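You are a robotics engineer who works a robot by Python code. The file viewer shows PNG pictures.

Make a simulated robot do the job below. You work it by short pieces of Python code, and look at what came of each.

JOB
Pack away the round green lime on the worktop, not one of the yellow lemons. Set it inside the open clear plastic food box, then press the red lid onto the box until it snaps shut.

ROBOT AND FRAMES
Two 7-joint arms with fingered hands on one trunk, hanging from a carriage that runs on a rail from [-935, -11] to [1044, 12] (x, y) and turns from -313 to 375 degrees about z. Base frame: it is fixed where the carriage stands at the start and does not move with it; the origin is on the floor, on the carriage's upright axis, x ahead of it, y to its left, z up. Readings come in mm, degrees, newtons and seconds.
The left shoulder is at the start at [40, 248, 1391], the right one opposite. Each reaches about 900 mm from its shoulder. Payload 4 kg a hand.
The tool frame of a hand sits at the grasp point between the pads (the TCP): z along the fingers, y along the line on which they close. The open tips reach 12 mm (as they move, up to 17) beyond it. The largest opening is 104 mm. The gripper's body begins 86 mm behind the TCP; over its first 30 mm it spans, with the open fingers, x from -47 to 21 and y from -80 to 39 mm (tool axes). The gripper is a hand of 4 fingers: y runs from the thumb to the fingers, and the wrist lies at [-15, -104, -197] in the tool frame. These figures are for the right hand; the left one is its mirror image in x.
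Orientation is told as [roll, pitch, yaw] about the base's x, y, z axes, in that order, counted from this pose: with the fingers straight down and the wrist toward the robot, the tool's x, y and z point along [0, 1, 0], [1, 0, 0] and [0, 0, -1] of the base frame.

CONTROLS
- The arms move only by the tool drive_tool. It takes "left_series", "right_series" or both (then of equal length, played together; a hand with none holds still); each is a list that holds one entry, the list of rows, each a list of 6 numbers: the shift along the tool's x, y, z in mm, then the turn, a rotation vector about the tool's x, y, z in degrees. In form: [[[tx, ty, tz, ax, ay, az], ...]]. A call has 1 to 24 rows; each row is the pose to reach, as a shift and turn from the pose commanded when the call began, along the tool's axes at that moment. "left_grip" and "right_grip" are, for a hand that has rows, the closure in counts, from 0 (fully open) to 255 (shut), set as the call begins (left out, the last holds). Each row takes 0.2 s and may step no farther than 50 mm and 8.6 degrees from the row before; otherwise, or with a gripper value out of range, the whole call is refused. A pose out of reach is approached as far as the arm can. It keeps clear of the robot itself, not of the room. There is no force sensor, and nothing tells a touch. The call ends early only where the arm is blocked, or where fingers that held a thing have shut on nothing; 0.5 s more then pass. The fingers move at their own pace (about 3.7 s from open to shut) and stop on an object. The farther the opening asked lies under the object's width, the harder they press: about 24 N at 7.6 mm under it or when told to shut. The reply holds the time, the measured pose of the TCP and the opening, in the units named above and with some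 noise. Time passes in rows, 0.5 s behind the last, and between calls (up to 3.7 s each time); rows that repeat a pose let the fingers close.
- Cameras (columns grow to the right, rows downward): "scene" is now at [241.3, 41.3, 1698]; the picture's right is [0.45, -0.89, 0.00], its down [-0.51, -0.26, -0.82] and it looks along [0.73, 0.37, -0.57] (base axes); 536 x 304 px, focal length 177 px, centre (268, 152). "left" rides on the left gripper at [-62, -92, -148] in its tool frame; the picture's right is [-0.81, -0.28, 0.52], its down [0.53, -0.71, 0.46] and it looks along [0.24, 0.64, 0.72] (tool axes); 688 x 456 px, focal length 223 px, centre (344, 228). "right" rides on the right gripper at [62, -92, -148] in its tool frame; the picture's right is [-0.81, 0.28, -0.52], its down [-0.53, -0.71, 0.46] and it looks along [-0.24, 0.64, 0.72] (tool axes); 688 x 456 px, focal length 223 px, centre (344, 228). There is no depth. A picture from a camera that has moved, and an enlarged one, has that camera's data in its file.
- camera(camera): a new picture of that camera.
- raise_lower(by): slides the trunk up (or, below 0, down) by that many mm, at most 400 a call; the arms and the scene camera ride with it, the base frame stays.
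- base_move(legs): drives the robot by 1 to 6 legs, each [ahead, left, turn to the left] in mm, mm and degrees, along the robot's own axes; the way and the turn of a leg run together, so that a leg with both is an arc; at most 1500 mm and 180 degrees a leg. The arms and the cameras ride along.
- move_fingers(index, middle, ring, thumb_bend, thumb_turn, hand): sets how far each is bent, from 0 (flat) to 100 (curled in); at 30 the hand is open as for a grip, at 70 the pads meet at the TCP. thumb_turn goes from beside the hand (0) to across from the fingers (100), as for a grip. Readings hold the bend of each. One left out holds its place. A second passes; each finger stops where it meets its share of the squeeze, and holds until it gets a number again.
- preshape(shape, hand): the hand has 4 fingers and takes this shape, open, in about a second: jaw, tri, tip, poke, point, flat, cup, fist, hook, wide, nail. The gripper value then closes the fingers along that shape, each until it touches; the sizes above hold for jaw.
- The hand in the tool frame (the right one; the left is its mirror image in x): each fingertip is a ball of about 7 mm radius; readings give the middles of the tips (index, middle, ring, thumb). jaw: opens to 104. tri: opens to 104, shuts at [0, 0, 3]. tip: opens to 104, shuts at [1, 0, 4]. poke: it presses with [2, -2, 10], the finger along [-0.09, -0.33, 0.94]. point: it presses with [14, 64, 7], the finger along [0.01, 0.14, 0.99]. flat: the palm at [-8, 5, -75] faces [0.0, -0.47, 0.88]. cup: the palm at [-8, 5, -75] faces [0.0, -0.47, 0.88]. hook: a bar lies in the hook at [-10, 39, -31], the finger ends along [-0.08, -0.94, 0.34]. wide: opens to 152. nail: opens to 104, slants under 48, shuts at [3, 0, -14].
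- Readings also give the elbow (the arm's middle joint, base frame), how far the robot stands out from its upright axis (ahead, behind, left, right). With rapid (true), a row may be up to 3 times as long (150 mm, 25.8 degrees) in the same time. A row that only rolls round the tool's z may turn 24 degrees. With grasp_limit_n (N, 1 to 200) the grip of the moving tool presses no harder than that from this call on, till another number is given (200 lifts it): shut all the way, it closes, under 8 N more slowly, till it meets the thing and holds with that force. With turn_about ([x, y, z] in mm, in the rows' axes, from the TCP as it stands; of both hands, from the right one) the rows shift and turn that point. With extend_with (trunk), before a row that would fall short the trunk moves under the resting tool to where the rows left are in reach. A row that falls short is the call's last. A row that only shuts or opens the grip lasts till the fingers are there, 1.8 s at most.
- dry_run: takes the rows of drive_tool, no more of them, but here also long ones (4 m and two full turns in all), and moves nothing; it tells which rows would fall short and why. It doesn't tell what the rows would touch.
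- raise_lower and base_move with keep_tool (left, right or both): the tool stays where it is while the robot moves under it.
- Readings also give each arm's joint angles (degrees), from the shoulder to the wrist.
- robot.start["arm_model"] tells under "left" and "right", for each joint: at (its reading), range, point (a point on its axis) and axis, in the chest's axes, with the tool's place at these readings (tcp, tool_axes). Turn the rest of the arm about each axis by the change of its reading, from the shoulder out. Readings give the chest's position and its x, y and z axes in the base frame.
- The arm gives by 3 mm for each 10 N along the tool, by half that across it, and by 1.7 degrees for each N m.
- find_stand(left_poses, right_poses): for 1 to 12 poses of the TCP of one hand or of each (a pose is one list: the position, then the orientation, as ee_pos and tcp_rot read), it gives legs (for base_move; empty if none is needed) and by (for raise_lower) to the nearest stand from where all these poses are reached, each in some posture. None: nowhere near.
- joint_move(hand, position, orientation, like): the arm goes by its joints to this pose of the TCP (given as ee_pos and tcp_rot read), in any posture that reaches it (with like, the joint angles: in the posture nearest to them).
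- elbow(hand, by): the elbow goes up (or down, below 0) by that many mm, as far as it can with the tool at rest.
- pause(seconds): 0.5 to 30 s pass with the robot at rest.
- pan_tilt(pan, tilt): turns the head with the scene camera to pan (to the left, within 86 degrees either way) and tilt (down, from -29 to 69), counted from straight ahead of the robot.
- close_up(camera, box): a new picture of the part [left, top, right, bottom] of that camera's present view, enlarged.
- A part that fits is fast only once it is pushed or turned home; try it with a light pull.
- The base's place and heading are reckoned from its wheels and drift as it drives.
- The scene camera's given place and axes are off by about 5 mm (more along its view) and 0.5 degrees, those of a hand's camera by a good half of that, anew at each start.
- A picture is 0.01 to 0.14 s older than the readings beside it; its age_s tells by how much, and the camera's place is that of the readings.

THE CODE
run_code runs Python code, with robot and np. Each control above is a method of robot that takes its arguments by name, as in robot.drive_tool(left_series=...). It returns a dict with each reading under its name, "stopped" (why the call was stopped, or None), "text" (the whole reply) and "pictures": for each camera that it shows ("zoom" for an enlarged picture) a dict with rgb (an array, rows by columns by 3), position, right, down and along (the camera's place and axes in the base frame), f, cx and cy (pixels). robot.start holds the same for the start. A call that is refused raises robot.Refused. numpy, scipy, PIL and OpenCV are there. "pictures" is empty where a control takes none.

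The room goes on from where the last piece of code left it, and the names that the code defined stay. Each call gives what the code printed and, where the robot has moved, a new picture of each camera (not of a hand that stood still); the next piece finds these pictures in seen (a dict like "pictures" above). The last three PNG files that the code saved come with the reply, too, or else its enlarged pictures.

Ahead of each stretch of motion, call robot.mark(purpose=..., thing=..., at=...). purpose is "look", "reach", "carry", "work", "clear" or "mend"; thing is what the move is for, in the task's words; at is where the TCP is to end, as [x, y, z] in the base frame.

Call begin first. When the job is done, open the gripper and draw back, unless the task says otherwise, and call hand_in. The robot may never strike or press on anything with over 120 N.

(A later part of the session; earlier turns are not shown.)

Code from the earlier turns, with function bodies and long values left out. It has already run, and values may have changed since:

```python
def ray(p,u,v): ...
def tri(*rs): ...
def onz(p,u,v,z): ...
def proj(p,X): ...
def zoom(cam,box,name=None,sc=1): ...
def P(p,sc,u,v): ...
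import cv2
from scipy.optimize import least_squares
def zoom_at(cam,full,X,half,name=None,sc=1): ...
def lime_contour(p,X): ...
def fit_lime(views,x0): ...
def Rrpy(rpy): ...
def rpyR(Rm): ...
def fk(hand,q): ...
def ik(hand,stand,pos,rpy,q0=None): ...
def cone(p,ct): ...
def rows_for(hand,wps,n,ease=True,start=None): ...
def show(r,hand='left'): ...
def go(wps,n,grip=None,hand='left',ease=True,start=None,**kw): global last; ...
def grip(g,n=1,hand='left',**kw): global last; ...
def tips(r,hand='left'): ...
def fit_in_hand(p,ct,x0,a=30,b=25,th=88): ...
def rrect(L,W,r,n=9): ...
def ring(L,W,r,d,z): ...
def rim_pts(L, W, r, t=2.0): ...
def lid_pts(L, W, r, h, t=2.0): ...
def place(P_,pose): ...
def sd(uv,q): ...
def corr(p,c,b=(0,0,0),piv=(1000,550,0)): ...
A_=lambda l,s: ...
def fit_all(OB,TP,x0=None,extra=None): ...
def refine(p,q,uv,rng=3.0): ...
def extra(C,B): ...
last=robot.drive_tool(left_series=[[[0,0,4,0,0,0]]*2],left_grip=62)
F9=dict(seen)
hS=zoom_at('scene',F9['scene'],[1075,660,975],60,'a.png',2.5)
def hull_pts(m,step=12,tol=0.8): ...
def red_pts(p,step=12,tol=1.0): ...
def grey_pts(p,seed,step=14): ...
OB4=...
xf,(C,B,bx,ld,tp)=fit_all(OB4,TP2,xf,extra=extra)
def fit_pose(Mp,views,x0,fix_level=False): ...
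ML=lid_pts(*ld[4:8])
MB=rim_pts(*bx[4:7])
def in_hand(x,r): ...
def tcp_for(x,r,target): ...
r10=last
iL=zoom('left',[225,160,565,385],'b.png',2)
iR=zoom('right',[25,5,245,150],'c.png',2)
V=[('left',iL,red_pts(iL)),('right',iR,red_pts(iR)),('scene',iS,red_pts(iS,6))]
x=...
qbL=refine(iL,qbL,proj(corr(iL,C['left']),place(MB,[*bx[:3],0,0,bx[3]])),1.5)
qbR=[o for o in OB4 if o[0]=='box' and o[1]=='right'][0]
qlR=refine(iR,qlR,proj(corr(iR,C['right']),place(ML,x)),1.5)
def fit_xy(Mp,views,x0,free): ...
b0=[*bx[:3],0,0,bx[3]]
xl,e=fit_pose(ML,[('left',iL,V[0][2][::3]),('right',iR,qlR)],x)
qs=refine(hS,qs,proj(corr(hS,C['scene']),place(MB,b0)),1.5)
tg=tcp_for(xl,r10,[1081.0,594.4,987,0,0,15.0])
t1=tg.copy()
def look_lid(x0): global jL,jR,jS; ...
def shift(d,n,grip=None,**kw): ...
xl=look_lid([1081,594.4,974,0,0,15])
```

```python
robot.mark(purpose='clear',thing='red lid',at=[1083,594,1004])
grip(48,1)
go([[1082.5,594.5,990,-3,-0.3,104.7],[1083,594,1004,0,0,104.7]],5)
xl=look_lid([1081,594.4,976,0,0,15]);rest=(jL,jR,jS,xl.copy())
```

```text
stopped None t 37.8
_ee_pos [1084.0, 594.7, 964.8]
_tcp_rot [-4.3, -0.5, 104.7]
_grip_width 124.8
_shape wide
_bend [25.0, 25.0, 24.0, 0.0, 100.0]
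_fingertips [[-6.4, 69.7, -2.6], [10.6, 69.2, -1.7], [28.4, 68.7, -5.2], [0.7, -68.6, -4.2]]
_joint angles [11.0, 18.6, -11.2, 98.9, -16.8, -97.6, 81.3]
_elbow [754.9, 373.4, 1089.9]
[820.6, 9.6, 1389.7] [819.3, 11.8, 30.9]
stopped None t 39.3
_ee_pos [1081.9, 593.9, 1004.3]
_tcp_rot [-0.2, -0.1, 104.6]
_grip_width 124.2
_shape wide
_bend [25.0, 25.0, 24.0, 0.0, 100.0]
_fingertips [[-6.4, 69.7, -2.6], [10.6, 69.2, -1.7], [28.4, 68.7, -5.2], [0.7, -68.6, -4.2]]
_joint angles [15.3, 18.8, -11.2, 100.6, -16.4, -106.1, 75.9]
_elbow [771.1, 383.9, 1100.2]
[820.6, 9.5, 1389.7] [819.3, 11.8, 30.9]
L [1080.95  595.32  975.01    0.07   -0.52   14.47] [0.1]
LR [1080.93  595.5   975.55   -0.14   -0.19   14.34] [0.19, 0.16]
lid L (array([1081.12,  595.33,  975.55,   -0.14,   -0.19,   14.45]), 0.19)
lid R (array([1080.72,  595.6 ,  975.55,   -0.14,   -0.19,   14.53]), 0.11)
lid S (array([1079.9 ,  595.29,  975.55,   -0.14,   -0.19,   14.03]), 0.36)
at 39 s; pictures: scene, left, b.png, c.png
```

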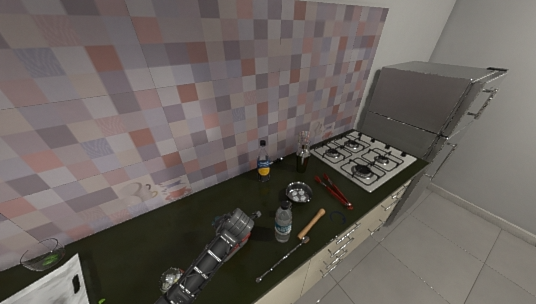

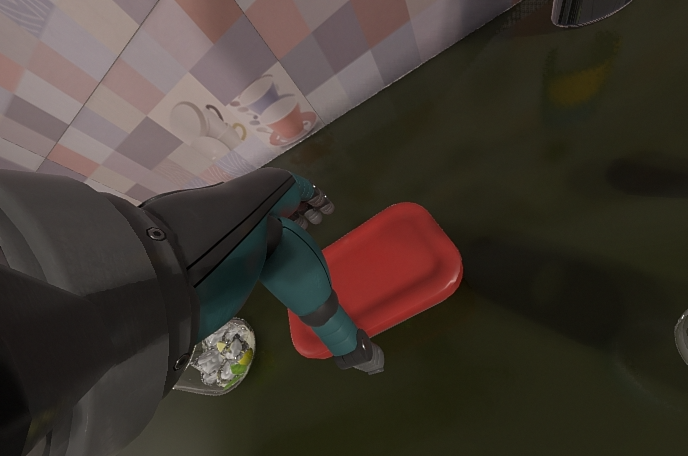

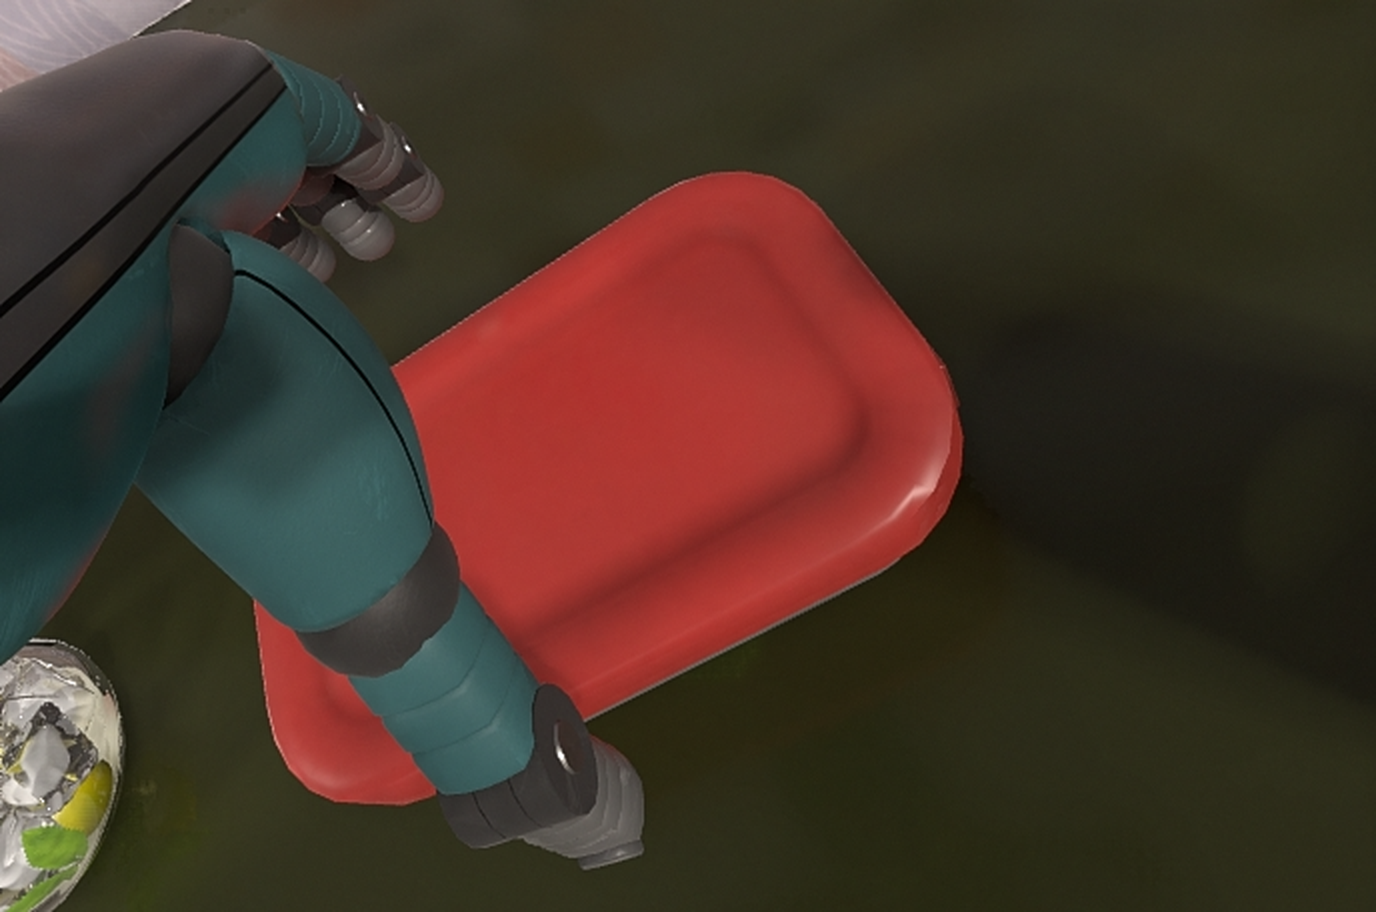

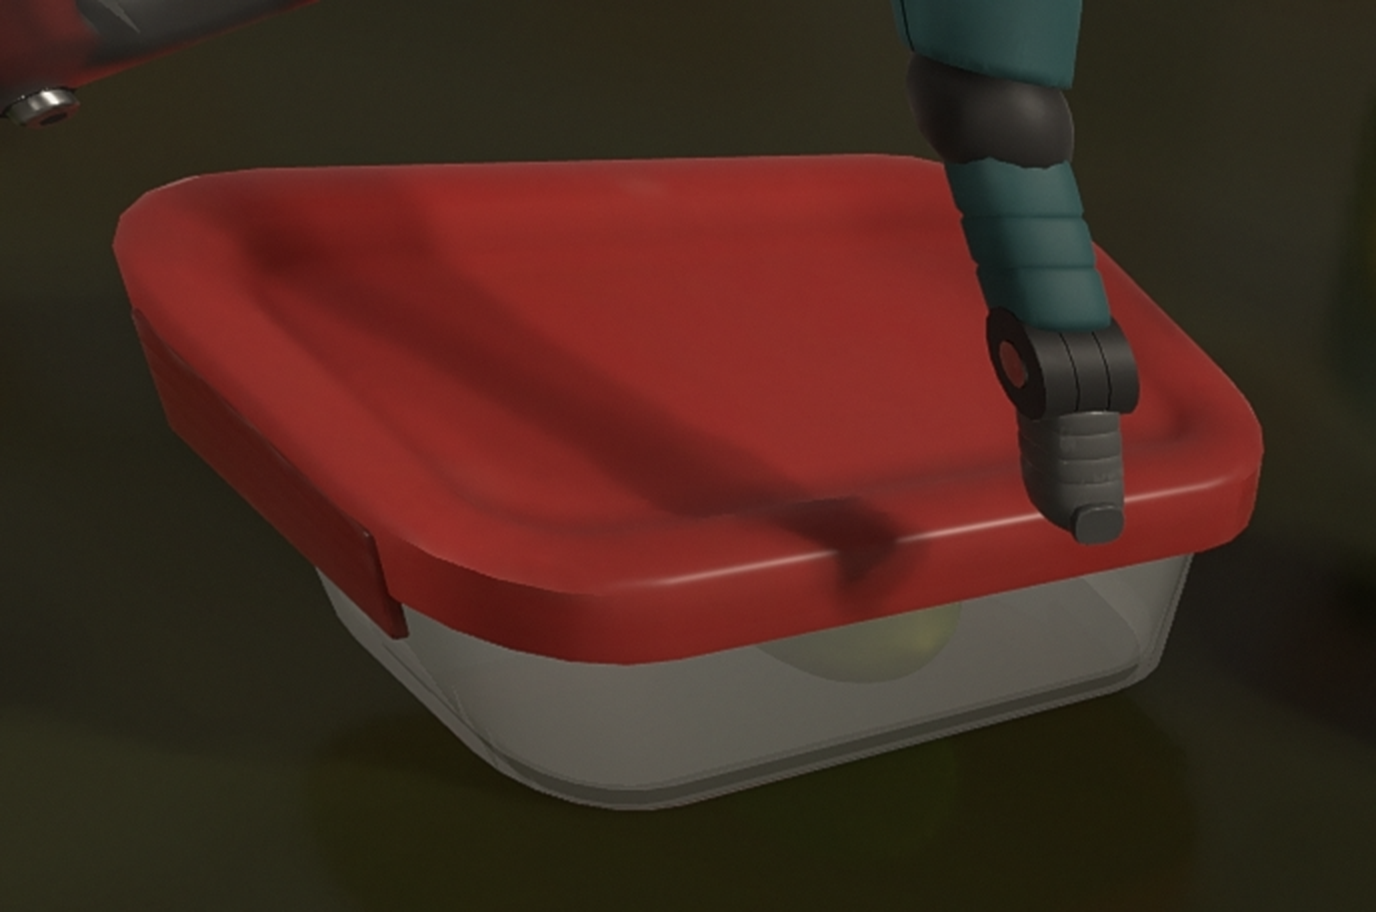

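```python
robot.mark(purpose='work',thing='red lid',at=[1084,594.3,978])
go([[1083.5,594.3,994,0,0,104.7]],13,grip=255,grasp_limit_n=200)
z_cmd=last['left_ee_pos'][2]
def press(d,n):
    global last,z_cmd
    last=robot.drive_tool(left_series=[[[0,0,d*(i+1)/n,0,0,0] for i in range(n)]]);z_cmd-=d;show(last)
    print('commanded z',z_cmd,'give',last['left_ee_pos'][2]-z_cmd)
press(22,8)
xl=look_lid([1081,595,974,0,0,14.5])
```

```text
stopped None t 46.1
_ee_pos [1085.5, 594.3, 992.3]
_tcp_rot [-0.2, -0.1, 104.6]
_grip_width 0.3
_shape wide
_bend [70.0, 71.0, 71.0, 68.0, 100.0]
_fingertips [[-5.5, 0.6, 2.3], [10.9, 1.8, 2.8], [27.1, 4.2, -0.7], [0.8, -8.3, 1.5]]
_joint angles [14.9, 18.5, -11.4, 99.2, -16.6, -104.5, 76.6]
_elbow [772.1, 381.1, 1096.6]
[820.6, 9.6, 1389.7] [819.3, 11.8, 30.9]
stopped None t 48.2
_ee_pos [1085.8, 595.1, 985.9]
_tcp_rot [-0.4, -0.2, 104.6]
_grip_width 0.3
_shape wide
_bend [72.0, 72.0, 71.0, 71.0, 100.0]
_fingertips [[-4.9, -1.1, 2.9], [10.2, 0.1, 3.1], [27.1, 4.2, -0.7], [3.4, -2.0, 1.6]]
_joint angles [14.6, 18.8, -12.1, 98.1, -16.4, -103.1, 78.0]
_elbow [770.3, 382.3, 1099.6]
[820.7, 11.5, 1391.3] [819.3, 11.8, 30.9]
commanded z 970.3 give 15.600000000000023
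L [1081.33  598.35  975.62   -0.19   -0.01   15.36] [0.09]
LR [1081.23  598.26  975.87   -0.35   -0.27   15.23] [0.1, 0.45]
lid L (array([1081.29,  598.24,  975.87,   -0.35,   -0.27,   15.23]), 0.12)
lid R (array([1081.15,  599.43,  975.87,   -0.35,   -0.27,   16.3 ]), 0.11)
lid S (array([1076.66,  580.92,  975.87,   -0.35,   -0.27,   -1.86]), 2.65)
at 48 s; pictures: scene, left, b.png, c.png
```

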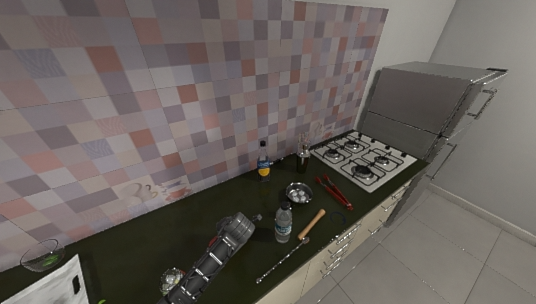

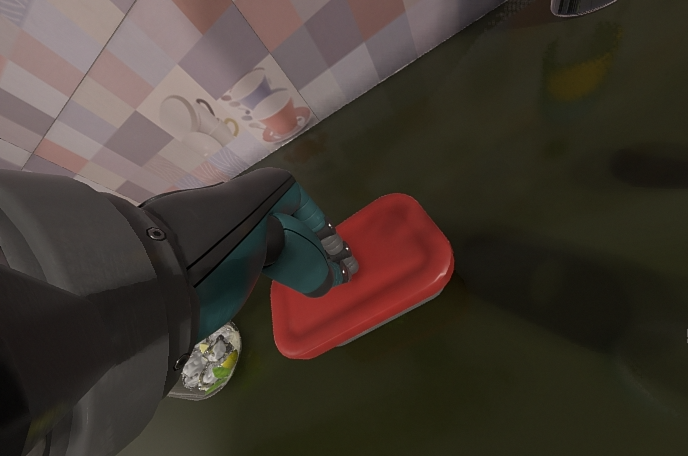

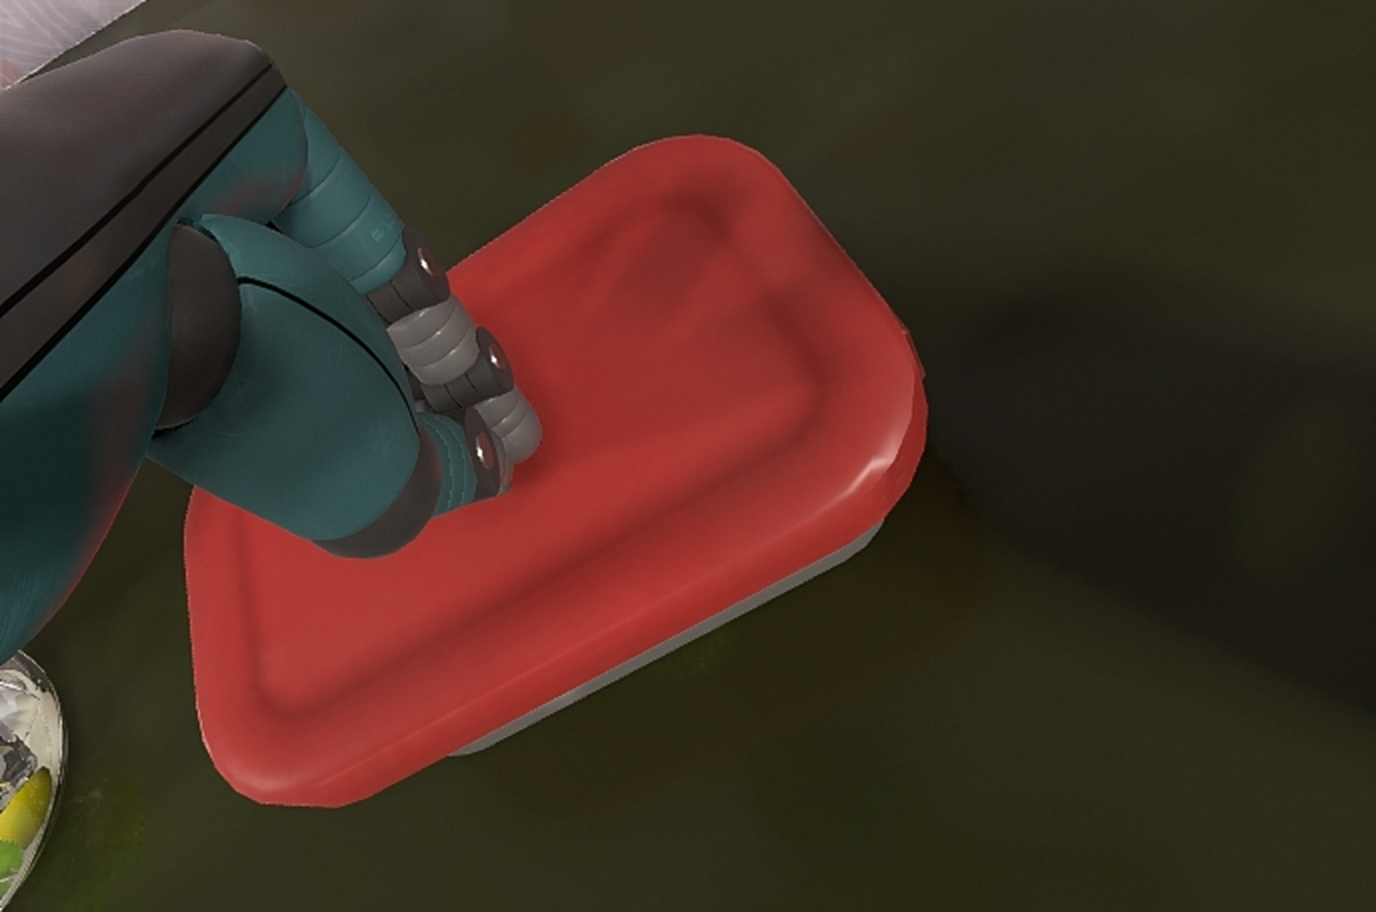

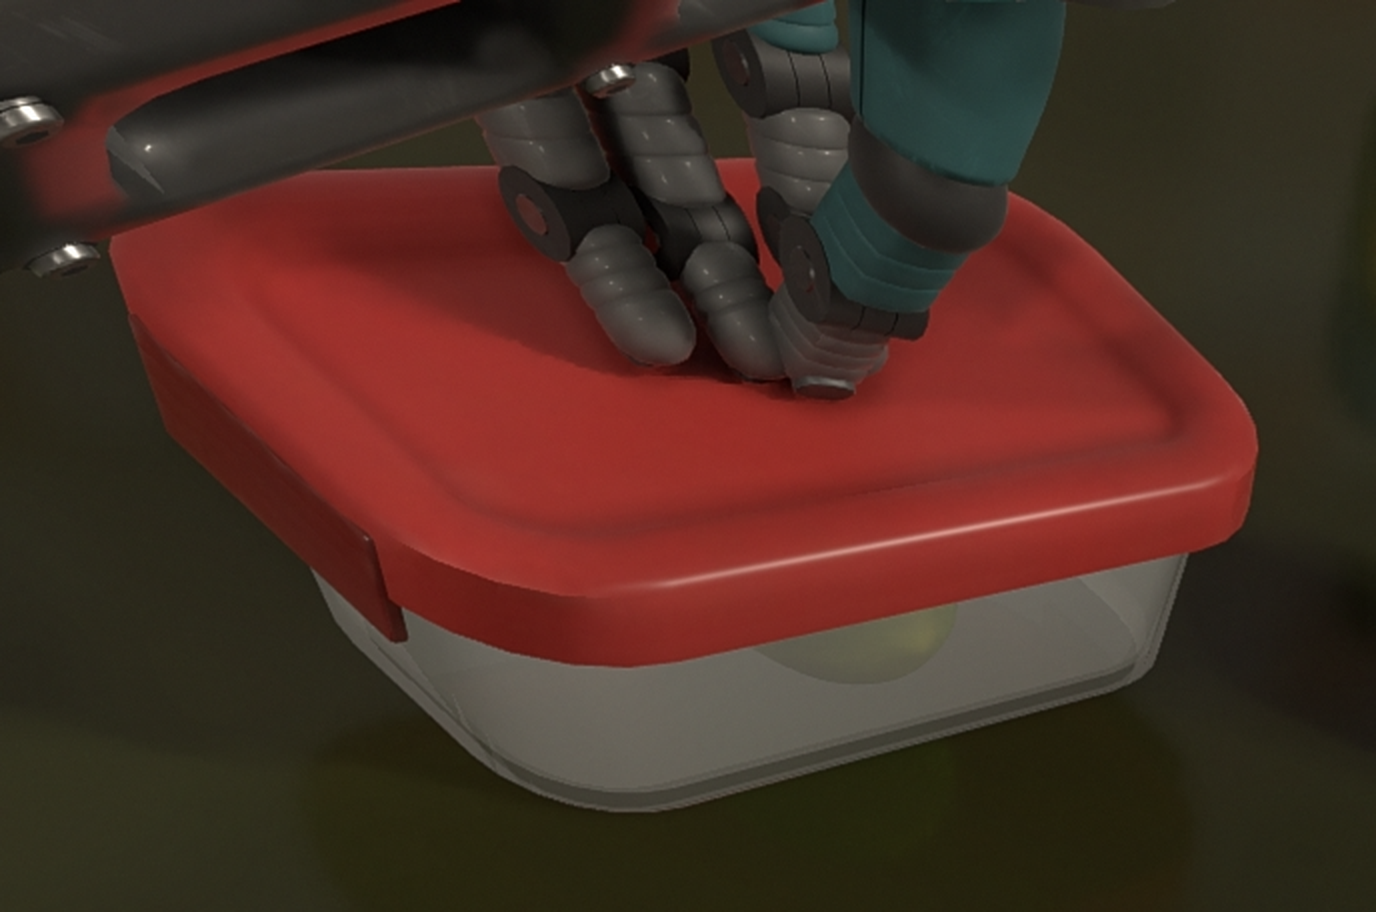

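```python
p1=(jL,jR)
press(7,4)
xl=look_lid([1081,597,974,0,0,15])
def gap(p,cols=(250,315,400,500,560)):
    im=cv2.GaussianBlur(p['rgb'].astype(np.float32),(0,0),0.8);out=[]
    for c in cols:
        col=im[:,c-1:c+2].mean(1);rd=col[:,0]-col[:,1]
        a=np.where(rd>28)[0].max();a=a+(rd[a]-28)/(rd[a]-rd[a+1])
        bl=col[:,2];b=np.where(bl>42)[0].max();b=b+(bl[b]-42)/(bl[b]-bl[min(b+1,len(bl)-1)]+1e-9)
        out.append((round(float(a),1),round(float(b),1),round(float(b-a),1)))
    return out
for p in (rest[1],p1[1],jR): print(gap(p))
```

```text
stopped None t 49.2
_ee_pos [1088.5, 596.5, 986.1]
_tcp_rot [-0.7, -0.4, 104.6]
_grip_width 0.3
_shape wide
_bend [72.0, 72.0, 71.0, 71.0, 100.0]
_fingertips [[-4.9, -1.1, 2.9], [11.8, 0.7, 2.0], [27.1, 4.2, -0.7], [4.4, -3.5, 0.5]]
_joint angles [14.7, 18.7, -12.1, 98.0, -16.4, -102.9, 78.1]
_elbow [770.3, 382.3, 1099.6]
[820.7, 11.6, 1391.3] [819.3, 11.8, 30.9]
commanded z 963.3 give 22.800000000000068
L [1081.33  599.4   975.68   -0.1    -0.09   15.35] [0.08]
LR [1081.25  599.34  976.01   -0.36   -0.32   15.24] [0.08, 0.9]
lid L (array([1081.31,  599.29,  976.01,   -0.36,   -0.32,   15.23]), 0.11)
lid R (array([1081.24,  600.77,  976.01,   -0.36,   -0.32,   15.25]), 0.26)
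lid S (array([1076.59,  578.61,  976.01,   -0.36,   -0.32,   -5.6 ]), 1.2)
[(322.5, 385.3, 62.8), (332.7, 404.2, 71.5), (317.4, 386.3, 68.9), (296.5, 360.0, 63.5), (284.0, 343.8, 59.8)]
[(324.7, 387.5, 62.8), (334.0, 405.5, 71.5), (318.2, 387.1, 68.9), (296.6, 360.1, 63.4), (283.8, 343.2, 59.5)]
[(324.0, 386.9, 63.0), (333.6, 405.3, 71.7), (317.8, 386.7, 68.9), (296.4, 359.7, 63.3), (283.5, 343.0, 59.5)]
at 49 s; pictures: scene, b.png, c.png
```

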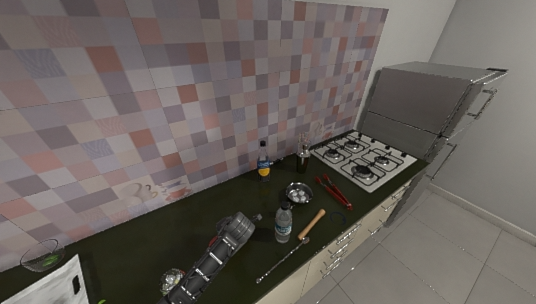

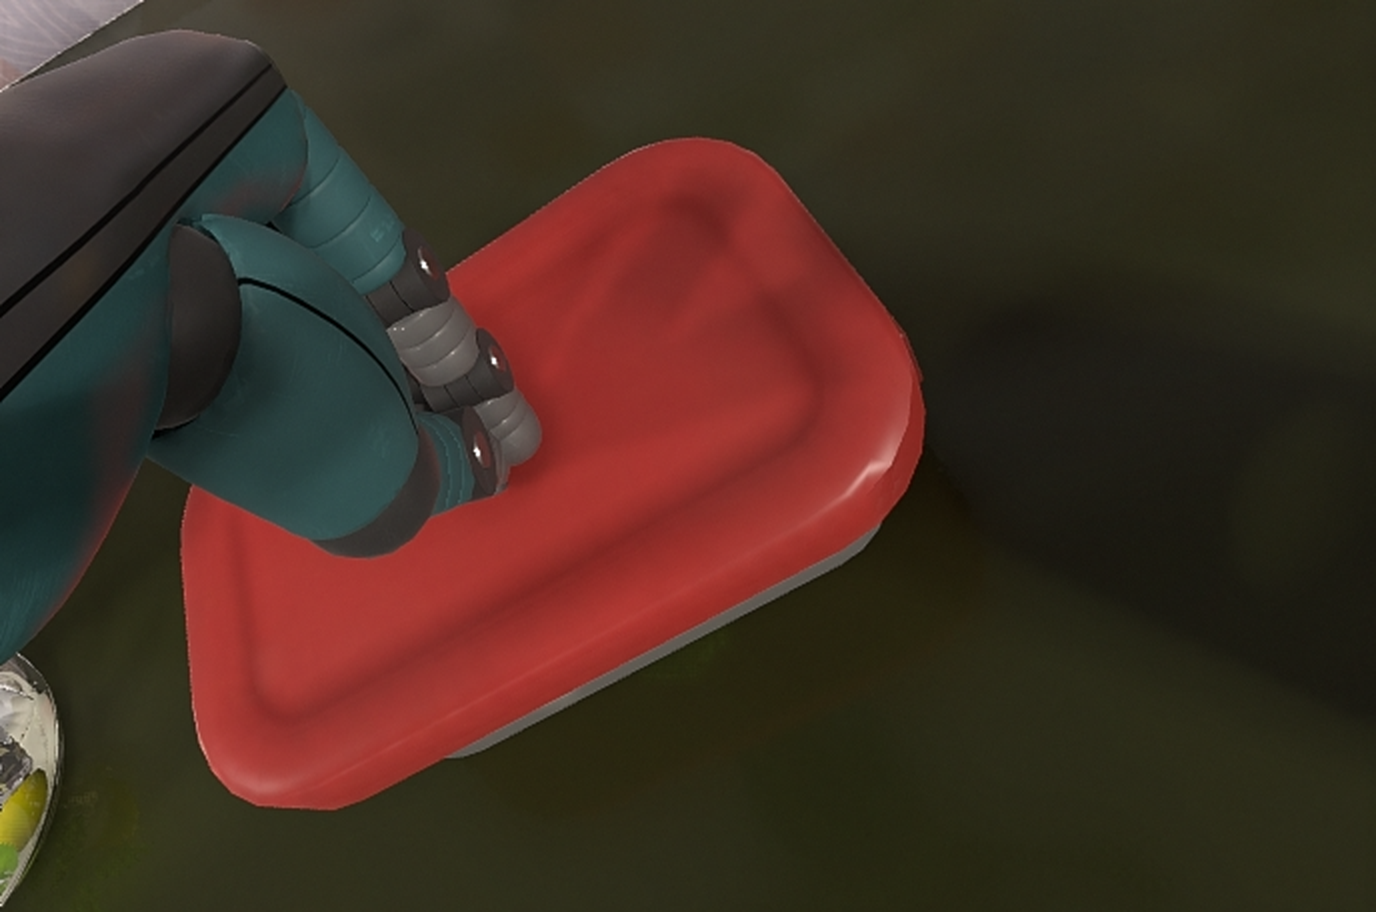

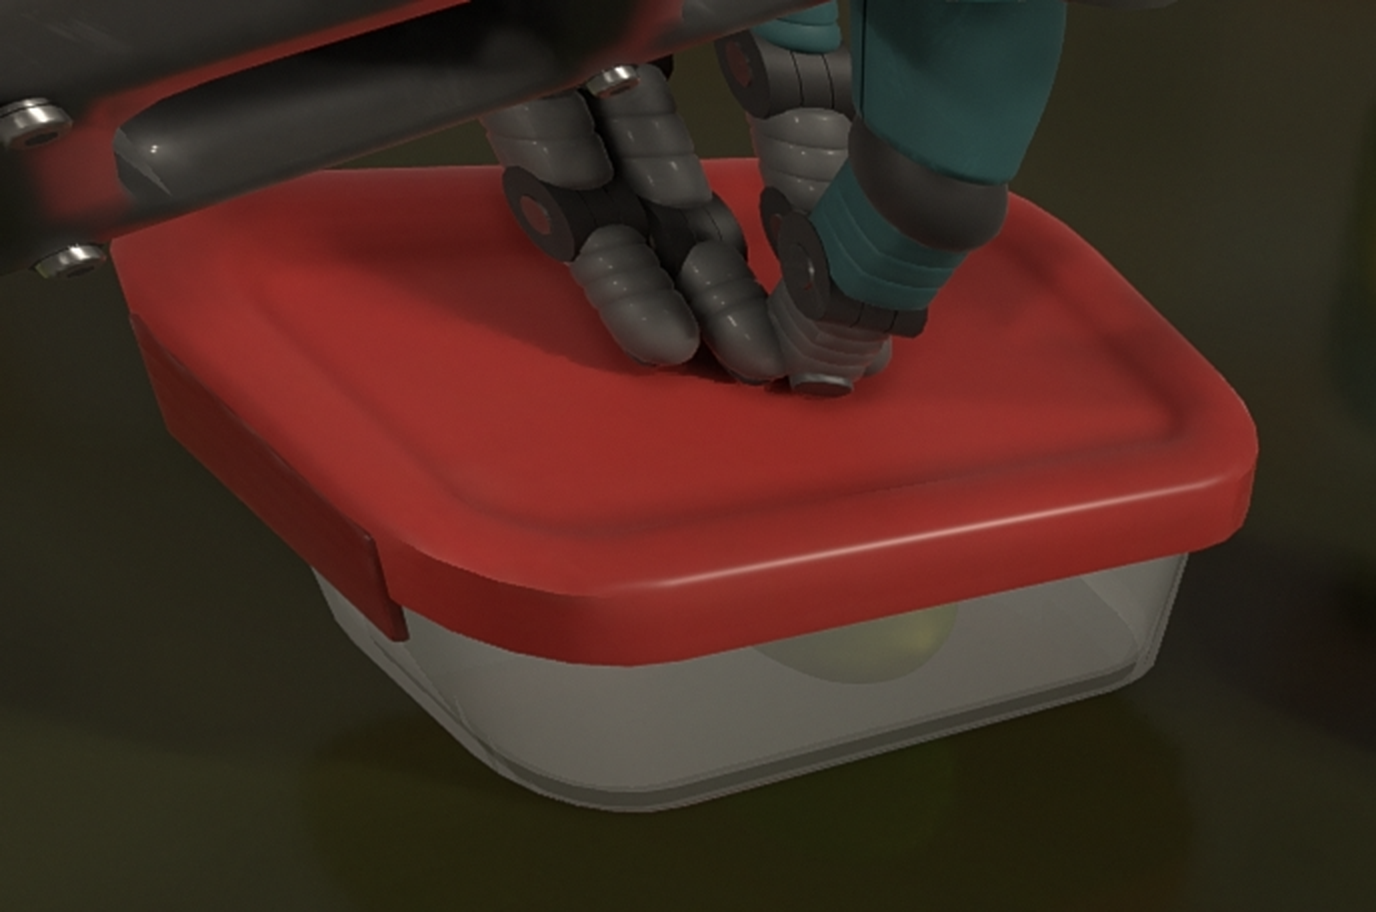

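```python
robot.mark(purpose='work',thing='red lid (light pull to check the snap)',at=[1084,596,967])
press(-35,4)
go([[1084,596,992,0,0,104.7]],13,grip=50)
xl=look_lid([1081,597,975,0,0,15]);print(gap(jR))
```

```text
stopped None t 50.5
_ee_pos [1084.1, 592.8, 998.7]
_tcp_rot [0.4, 0.0, 104.4]
_grip_width 0.3
_shape wide
_bend [71.0, 71.0, 71.0, 74.0, 100.0]
_fingertips [[-5.2, 0.2, 3.7], [11.9, 1.6, 4.0], [27.1, 4.2, -0.7], [3.8, -1.1, 1.5]]
_joint angles [15.5, 18.9, -11.7, 99.7, -16.2, -105.7, 76.3]
_elbow [773.8, 386.2, 1100.8]
[819.6, 9.7, 1390.9] [819.3, 11.8, 30.9]
commanded z 998.3 give 0.40000000000009095
stopped None t 54.0
_ee_pos [1083.2, 597.4, 993.3]
_tcp_rot [0.0, 0.1, 104.9]
_grip_width 123.3
_shape wide
_bend [25.0, 25.0, 24.0, 0.0, 100.0]
_fingertips [[-5.6, 68.2, -1.7], [11.7, 68.5, -2.5], [28.1, 69.3, -4.4], [-3.2, -68.1, -4.3]]
_joint angles [15.2, 18.7, -11.4, 98.6, -16.4, -104.4, 77.0]
_elbow [771.1, 382.7, 1102.0]
[819.7, 9.8, 1390.9] [819.3, 11.8, 30.9]
L [1080.91  599.09  976.54   -0.03   -0.12   15.29] [0.07]
LR [1080.88  599.12  976.52   -0.19   -0.12   15.28] [0.07, 0.08]
lid L (array([1080.94,  599.12,  976.52,   -0.19,   -0.12,   15.3 ]), 0.08)
lid R (array([1080.78,  599.06,  976.52,   -0.19,   -0.12,   15.25]), 0.08)
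need at least one array to concatenate
[(319.7, 383.5, 63.9), (328.1, 400.5, 72.4), (312.4, 381.6, 69.2), (291.1, 355.0, 63.9), (277.1, 338.2, 61.1)]
at 54 s; pictures: scene, left, b.png, c.png
```

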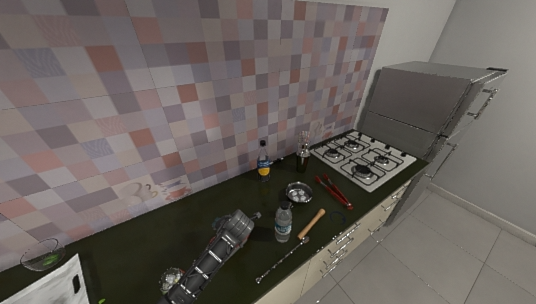

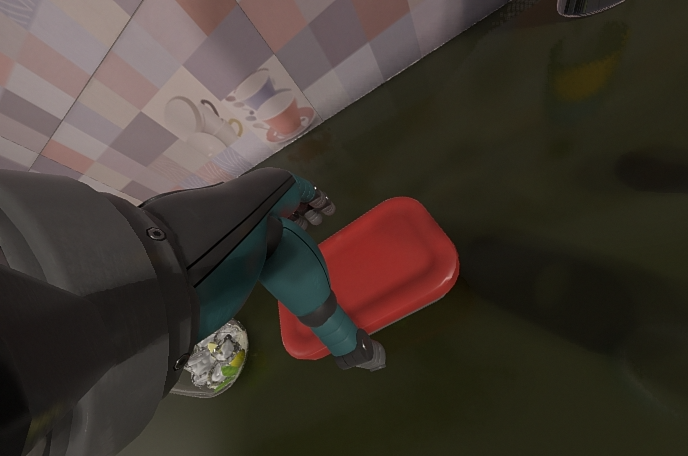

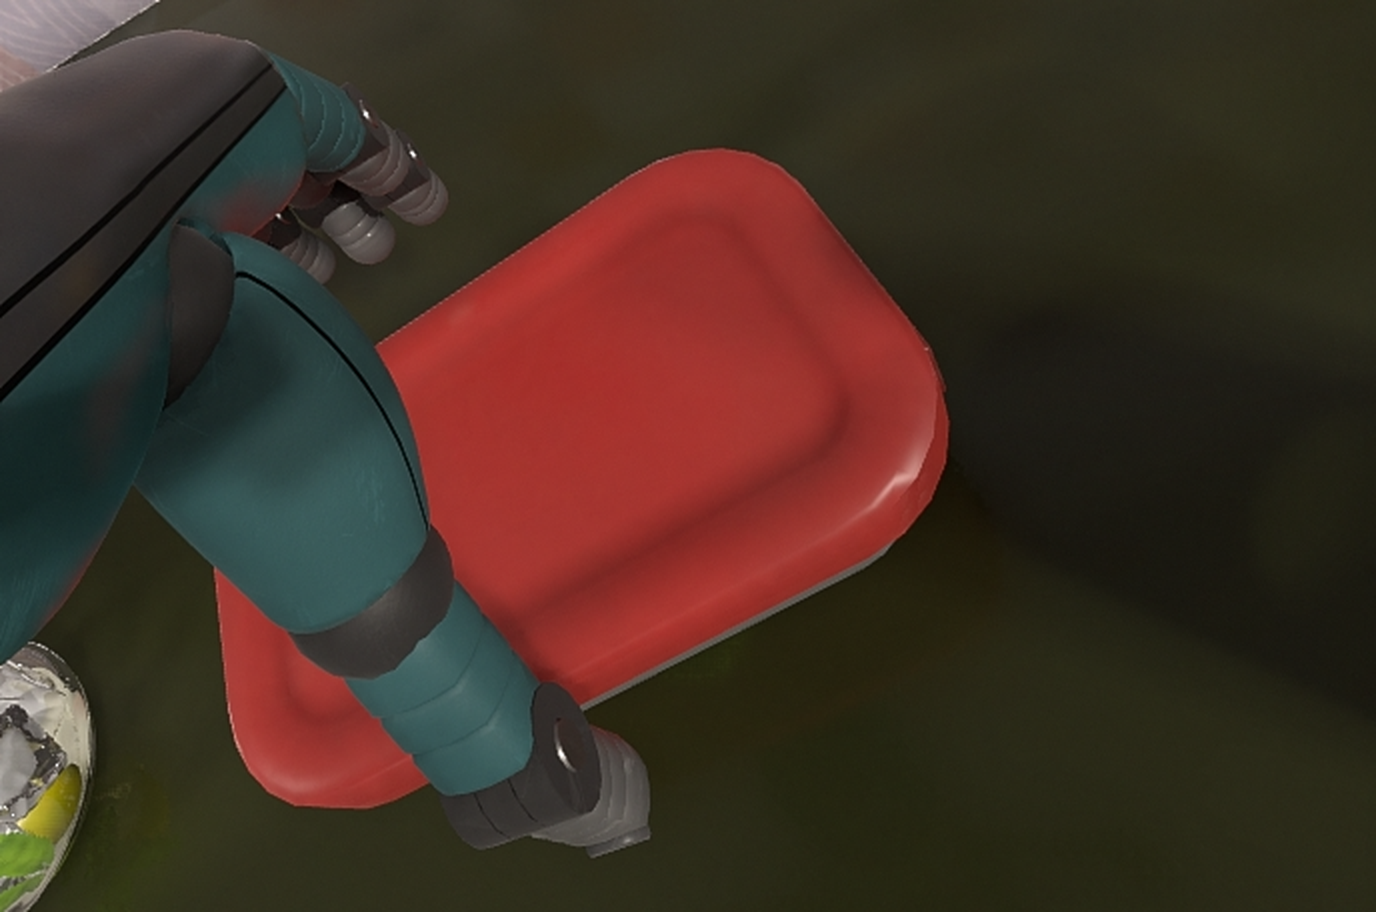

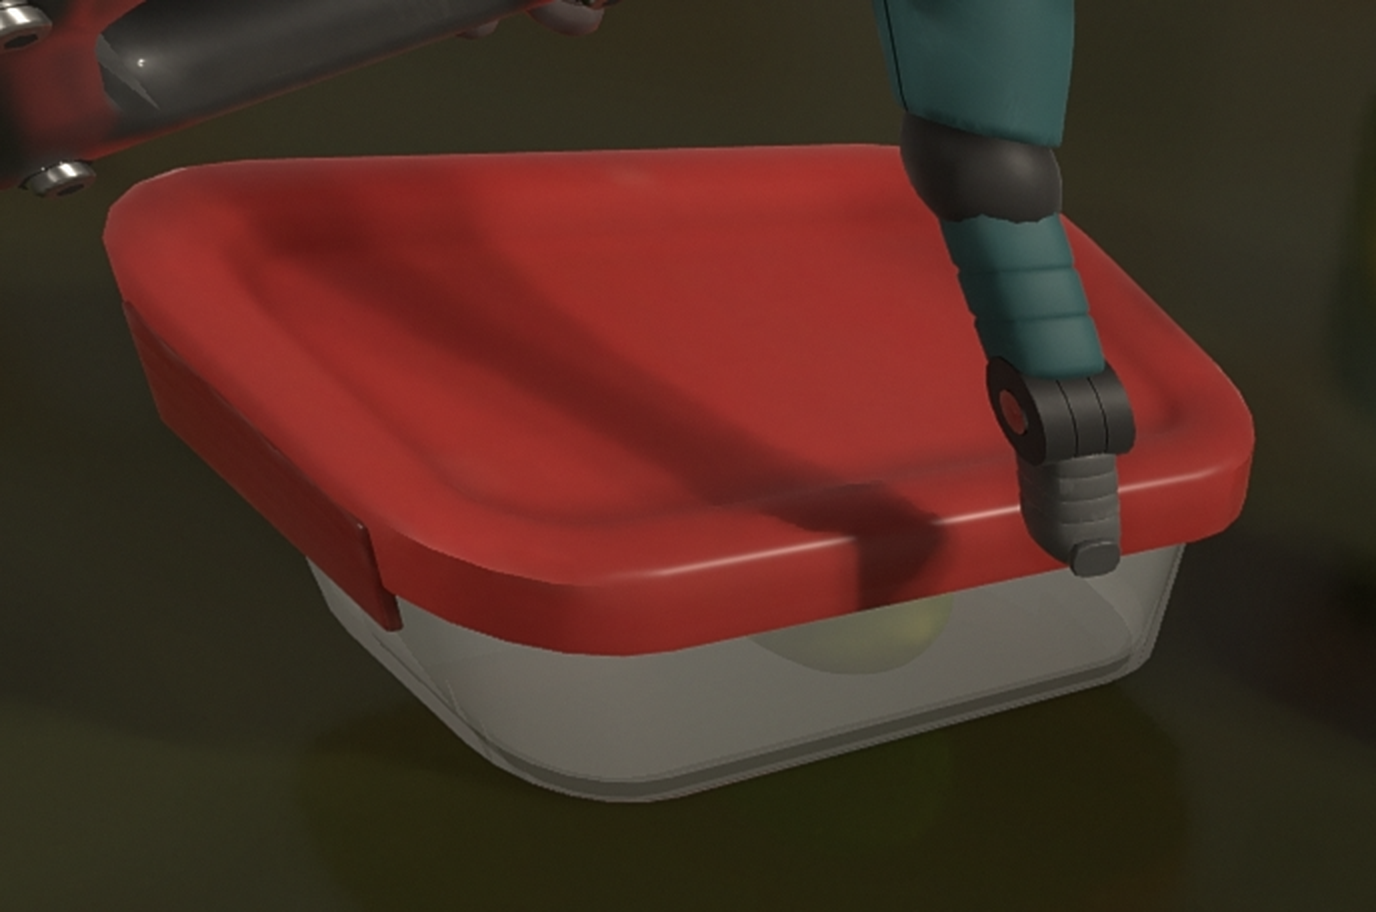

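```python
before=jR
go([[1083,598.5,968.5,0,0,105.2]],4,grip=54)
grip(255,4,grasp_limit_n=14)
z_grip=last['left_ee_pos'][2];z_cmd=z_grip
jR=zoom('right',[70,40,245,156]);print('gripped',gap(jR))
press(-11,4)
xl=look_lid([1081,599,986,0,0,15]);print(gap(jR))
```

```text
stopped None t 55.3
_ee_pos [1083.7, 598.3, 967.9]
_tcp_rot [0.1, 0.1, 104.9]
_grip_width 119.4
_shape wide
_bend [27.0, 26.0, 24.0, 7.0, 98.0]
_fingertips [[-5.9, 66.6, -0.7], [10.9, 66.9, 0.8], [28.1, 68.4, -4.5], [-0.5, -67.1, -2.8]]
_joint angles [14.1, 18.2, -11.5, 95.9, -16.8, -101.1, 78.4]
_elbow [770.1, 377.8, 1099.1]
[819.8, 9.7, 1390.9] [819.3, 11.8, 30.8]
stopped None t 57.2
_ee_pos [1083.2, 598.4, 970.0]
_tcp_rot [-0.1, -0.3, 105.5]
_grip_width 93.3
_shape wide
_bend [32.0, 34.0, 35.0, 34.0, 97.0]
_fingertips [[-5.0, 56.9, 3.1], [11.5, 52.7, 4.3], [28.6, 53.0, 0.0], [0.2, -55.5, 2.2]]
_joint angles [14.2, 18.0, -11.5, 95.8, -17.1, -101.3, 78.8]
_elbow [770.1, 377.8, 1099.1]
[819.8, 9.9, 1390.9] [819.3, 11.8, 30.9]
Traceback (most recent call last):
  File "code36", line 6, in <module>
    jR=zoom('right',[70,40,245,156]);print('gripped',gap(jR))
                                                     ~~~^^^^
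  File "code34", line 9, in gap
    a=np.where(rd>28)[0].max();a=a+(rd[a]-28)/(rd[a]-rd[a+1])
ValueError: zero-size array to reduction operation maximum which has no identity
at 57 s; pictures: scene, left, 116_zoom.png
```

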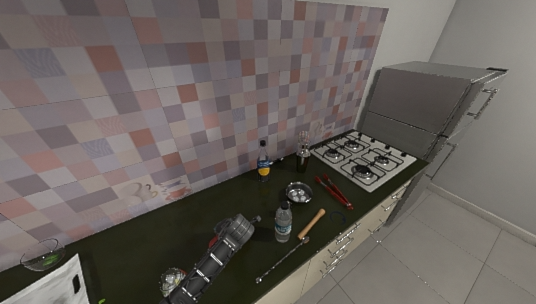

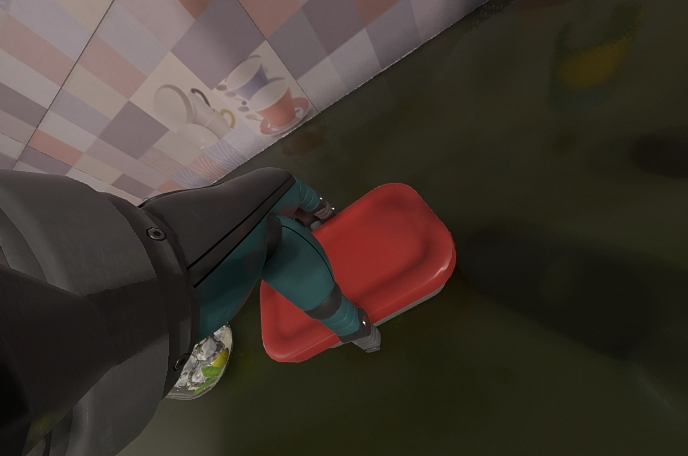

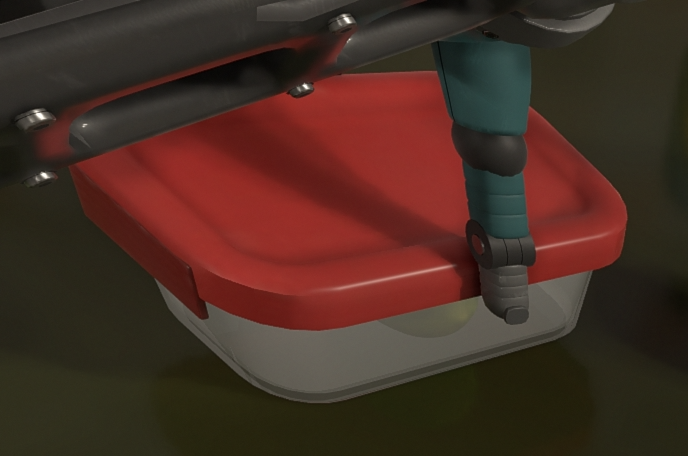

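```python
cols=(250,315,400,460,560)
print('gripped',gap(jR,cols))
press(-11,4)
xl=look_lid([1081,599,986,0,0,15]);print(gap(jR,cols))
```

```text
gripped [(320.6, 382.7, 62.1), (330.9, 402.5, 71.6), (314.8, 383.6, 68.8), (300.1, 366.4, 66.2), (277.7, 336.9, 59.2)]
stopped None t 58.5
_ee_pos [1085.3, 597.7, 980.2]
_tcp_rot [0.0, -0.2, 105.6]
_grip_width 93.2
_shape wide
_bend [33.0, 35.0, 35.0, 34.0, 98.0]
_fingertips [[-6.2, 55.6, 4.0], [11.5, 52.7, 4.3], [28.6, 53.0, 0.0], [0.4, -57.0, 2.6]]
_joint angles [14.7, 18.1, -11.3, 96.9, -17.0, -102.8, 78.0]
_elbow [772.4, 378.8, 1100.6]
[819.7, 9.7, 1390.9] [819.3, 11.8, 30.9]
commanded z 981.0 give -0.7999999999999545
L [1082.86  596.88  984.39   -0.89    2.23   15.95] [0.09]
LR [1082.9   596.9   984.41   -0.94    2.28   15.97] [0.09, 1.16]
lid L (array([1082.9 ,  596.89,  984.41,   -0.94,    2.28,   15.96]), 0.1)
lid R (array([1082.61,  599.19,  984.41,   -0.94,    2.28,   17.16]), 0.21)
lid S (array([1080.33,  590.86,  984.41,   -0.94,    2.28,    9.54]), 1.74)
[(292.4, 367.2, 74.8), (303.1, 383.4, 80.2), (291.3, 366.5, 75.2), (280.7, 352.4, 71.8), (263.8, 328.5, 64.7)]
at 58 s; pictures: scene, left, b.png, c.png
```

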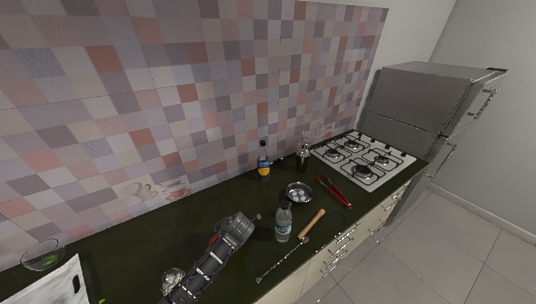

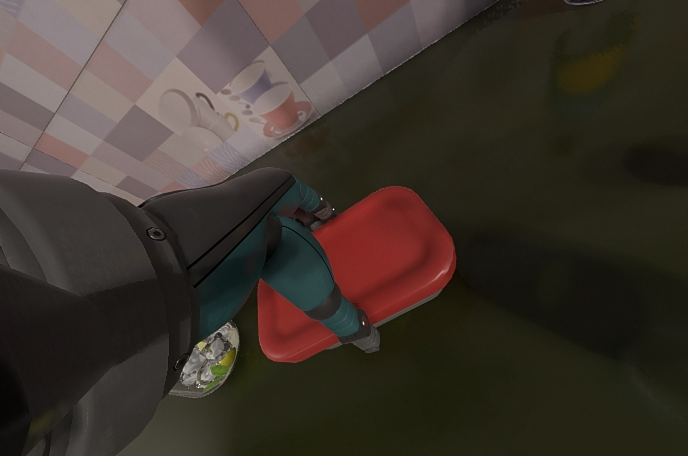

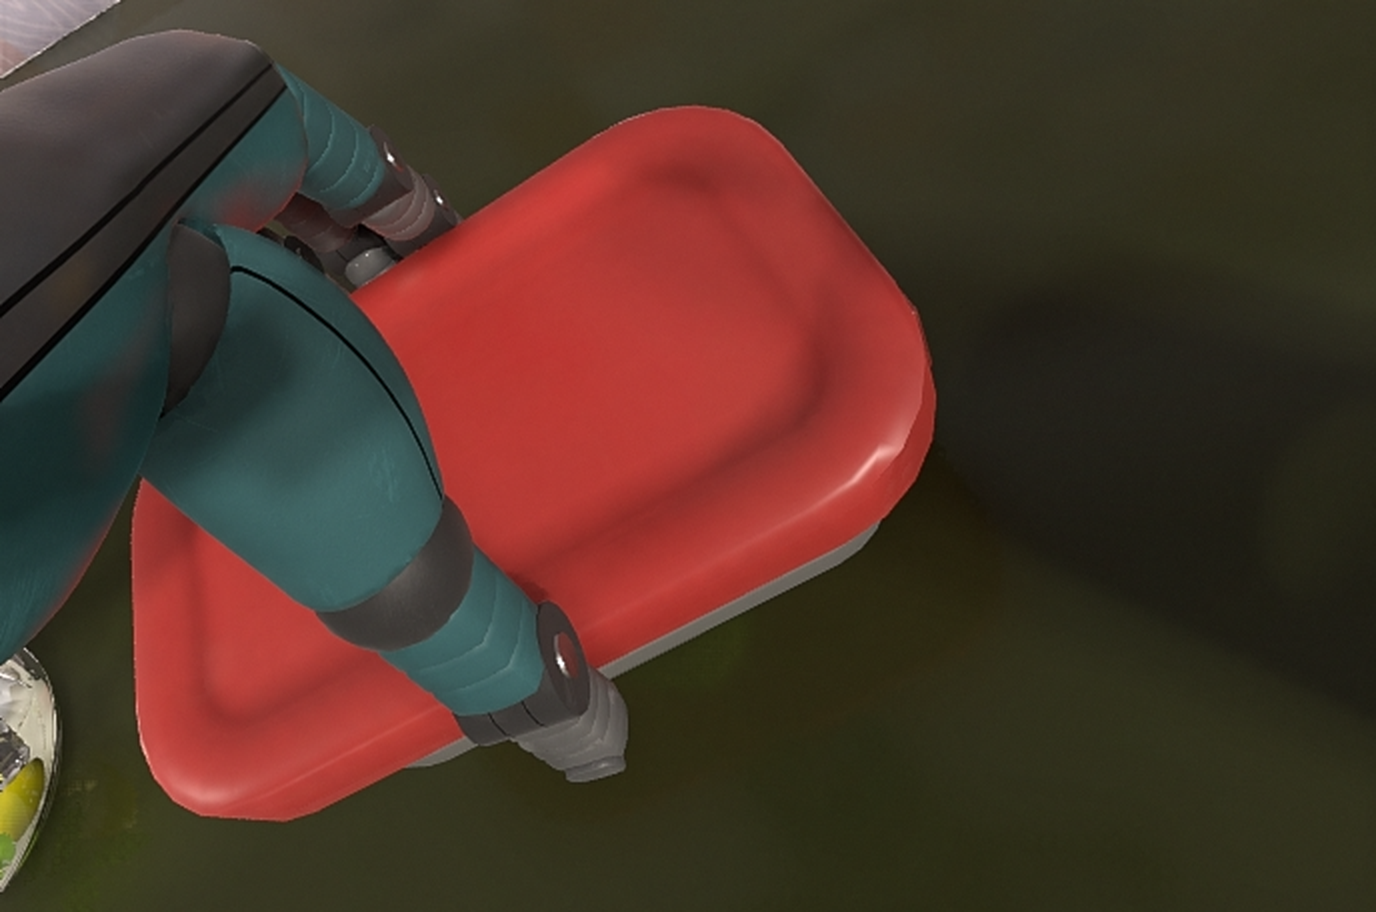

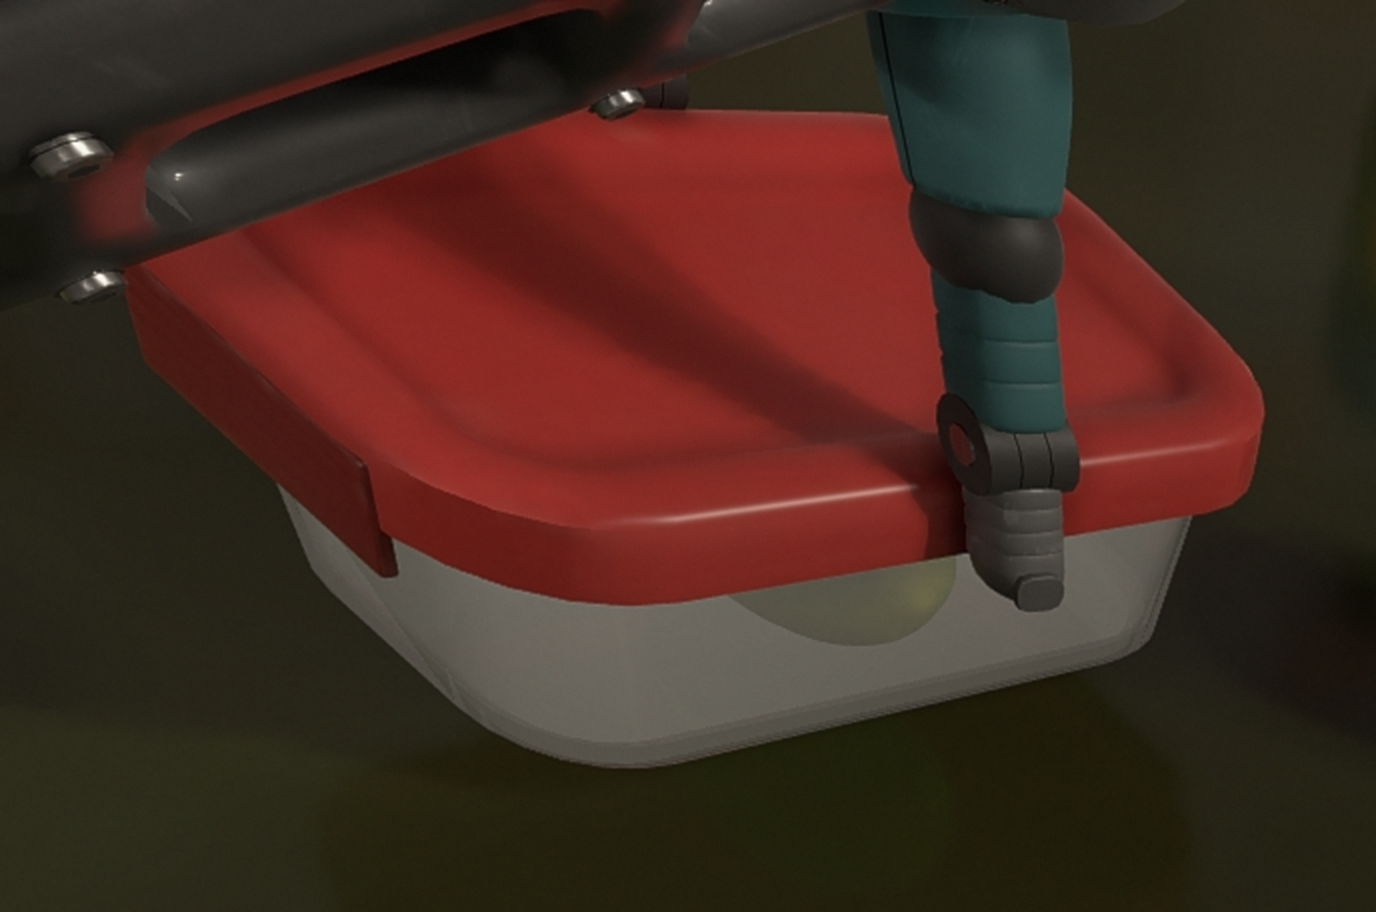

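```python
def bottom_pts(p):
    im=cv2.GaussianBlur(p['rgb'].astype(np.float32),(0,0),0.8);out=[]
    for c in range(170,575,8):
        bl=im[:,c,2];b=np.where(bl>42)[0].max();b=b+(bl[b]-42)/(bl[b]-bl[b+1]);out.append((c+.5,b+.5))
    return np.array(out)
x_before=np.array([1080.88,599.12,976.52,-0.19,-0.12,15.28])
qb=bottom_pts(before);pb_=corr(before,C['right'])
def rb(v): return sd(proj(pb_,place(ring(v[0],v[1],v[2],0,-67),x_before)),qb[2:])
rr=least_squares(rb,[145,72,20],loss='soft_l1');print(rr.x,np.std(rr.fun))
qa=bottom_pts(jR);pa_=corr(jR,C['right'])
def ra(v): return sd(proj(pa_,place(ring(*rr.x,0,-67+v[0]),xl)),qa[2:])
r2=least_squares(ra,[0.],loss='soft_l1');print('box shift relative to lid (mm)',r2.x,np.std(r2.fun))
# the same with the lid pose from this camera alone
q=red_pts(jR,5);uv=proj(pa_,place(ML,xl));q=q[abs(sd(uv,q))<8]
xr,e=fit_xy(ML,[('right',jR,q)],xl,[0,1,4,5]);print(xr,e)
def ra2(v): return sd(proj(pa_,place(ring(*rr.x,0,-67+v[0]),xr)),qa[2:])
r2=least_squares(ra2,[0.],loss='soft_l1');print('box shift relative to lid (mm)',r2.x,np.std(r2.fun))
print(before['position'],jR['position'],before['along'],jR['along'])
```

```text
[143.72  70.92  22.93] 0.23535455076924675
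box shift relative to lid (mm) [3.22] 1.4251272074699222
[1082.91  599.82  984.41   -0.94    2.33   16.14] 0.12
box shift relative to lid (mm) [0.09] 0.5983658302753118
[ 949.6  226.7 1263.7] [ 949.6  226.7 1263.7] [ 0.68  0.12 -0.72] [ 0.68  0.12 -0.72]
at 58 s; pictures: none, as the robot has not moved
```

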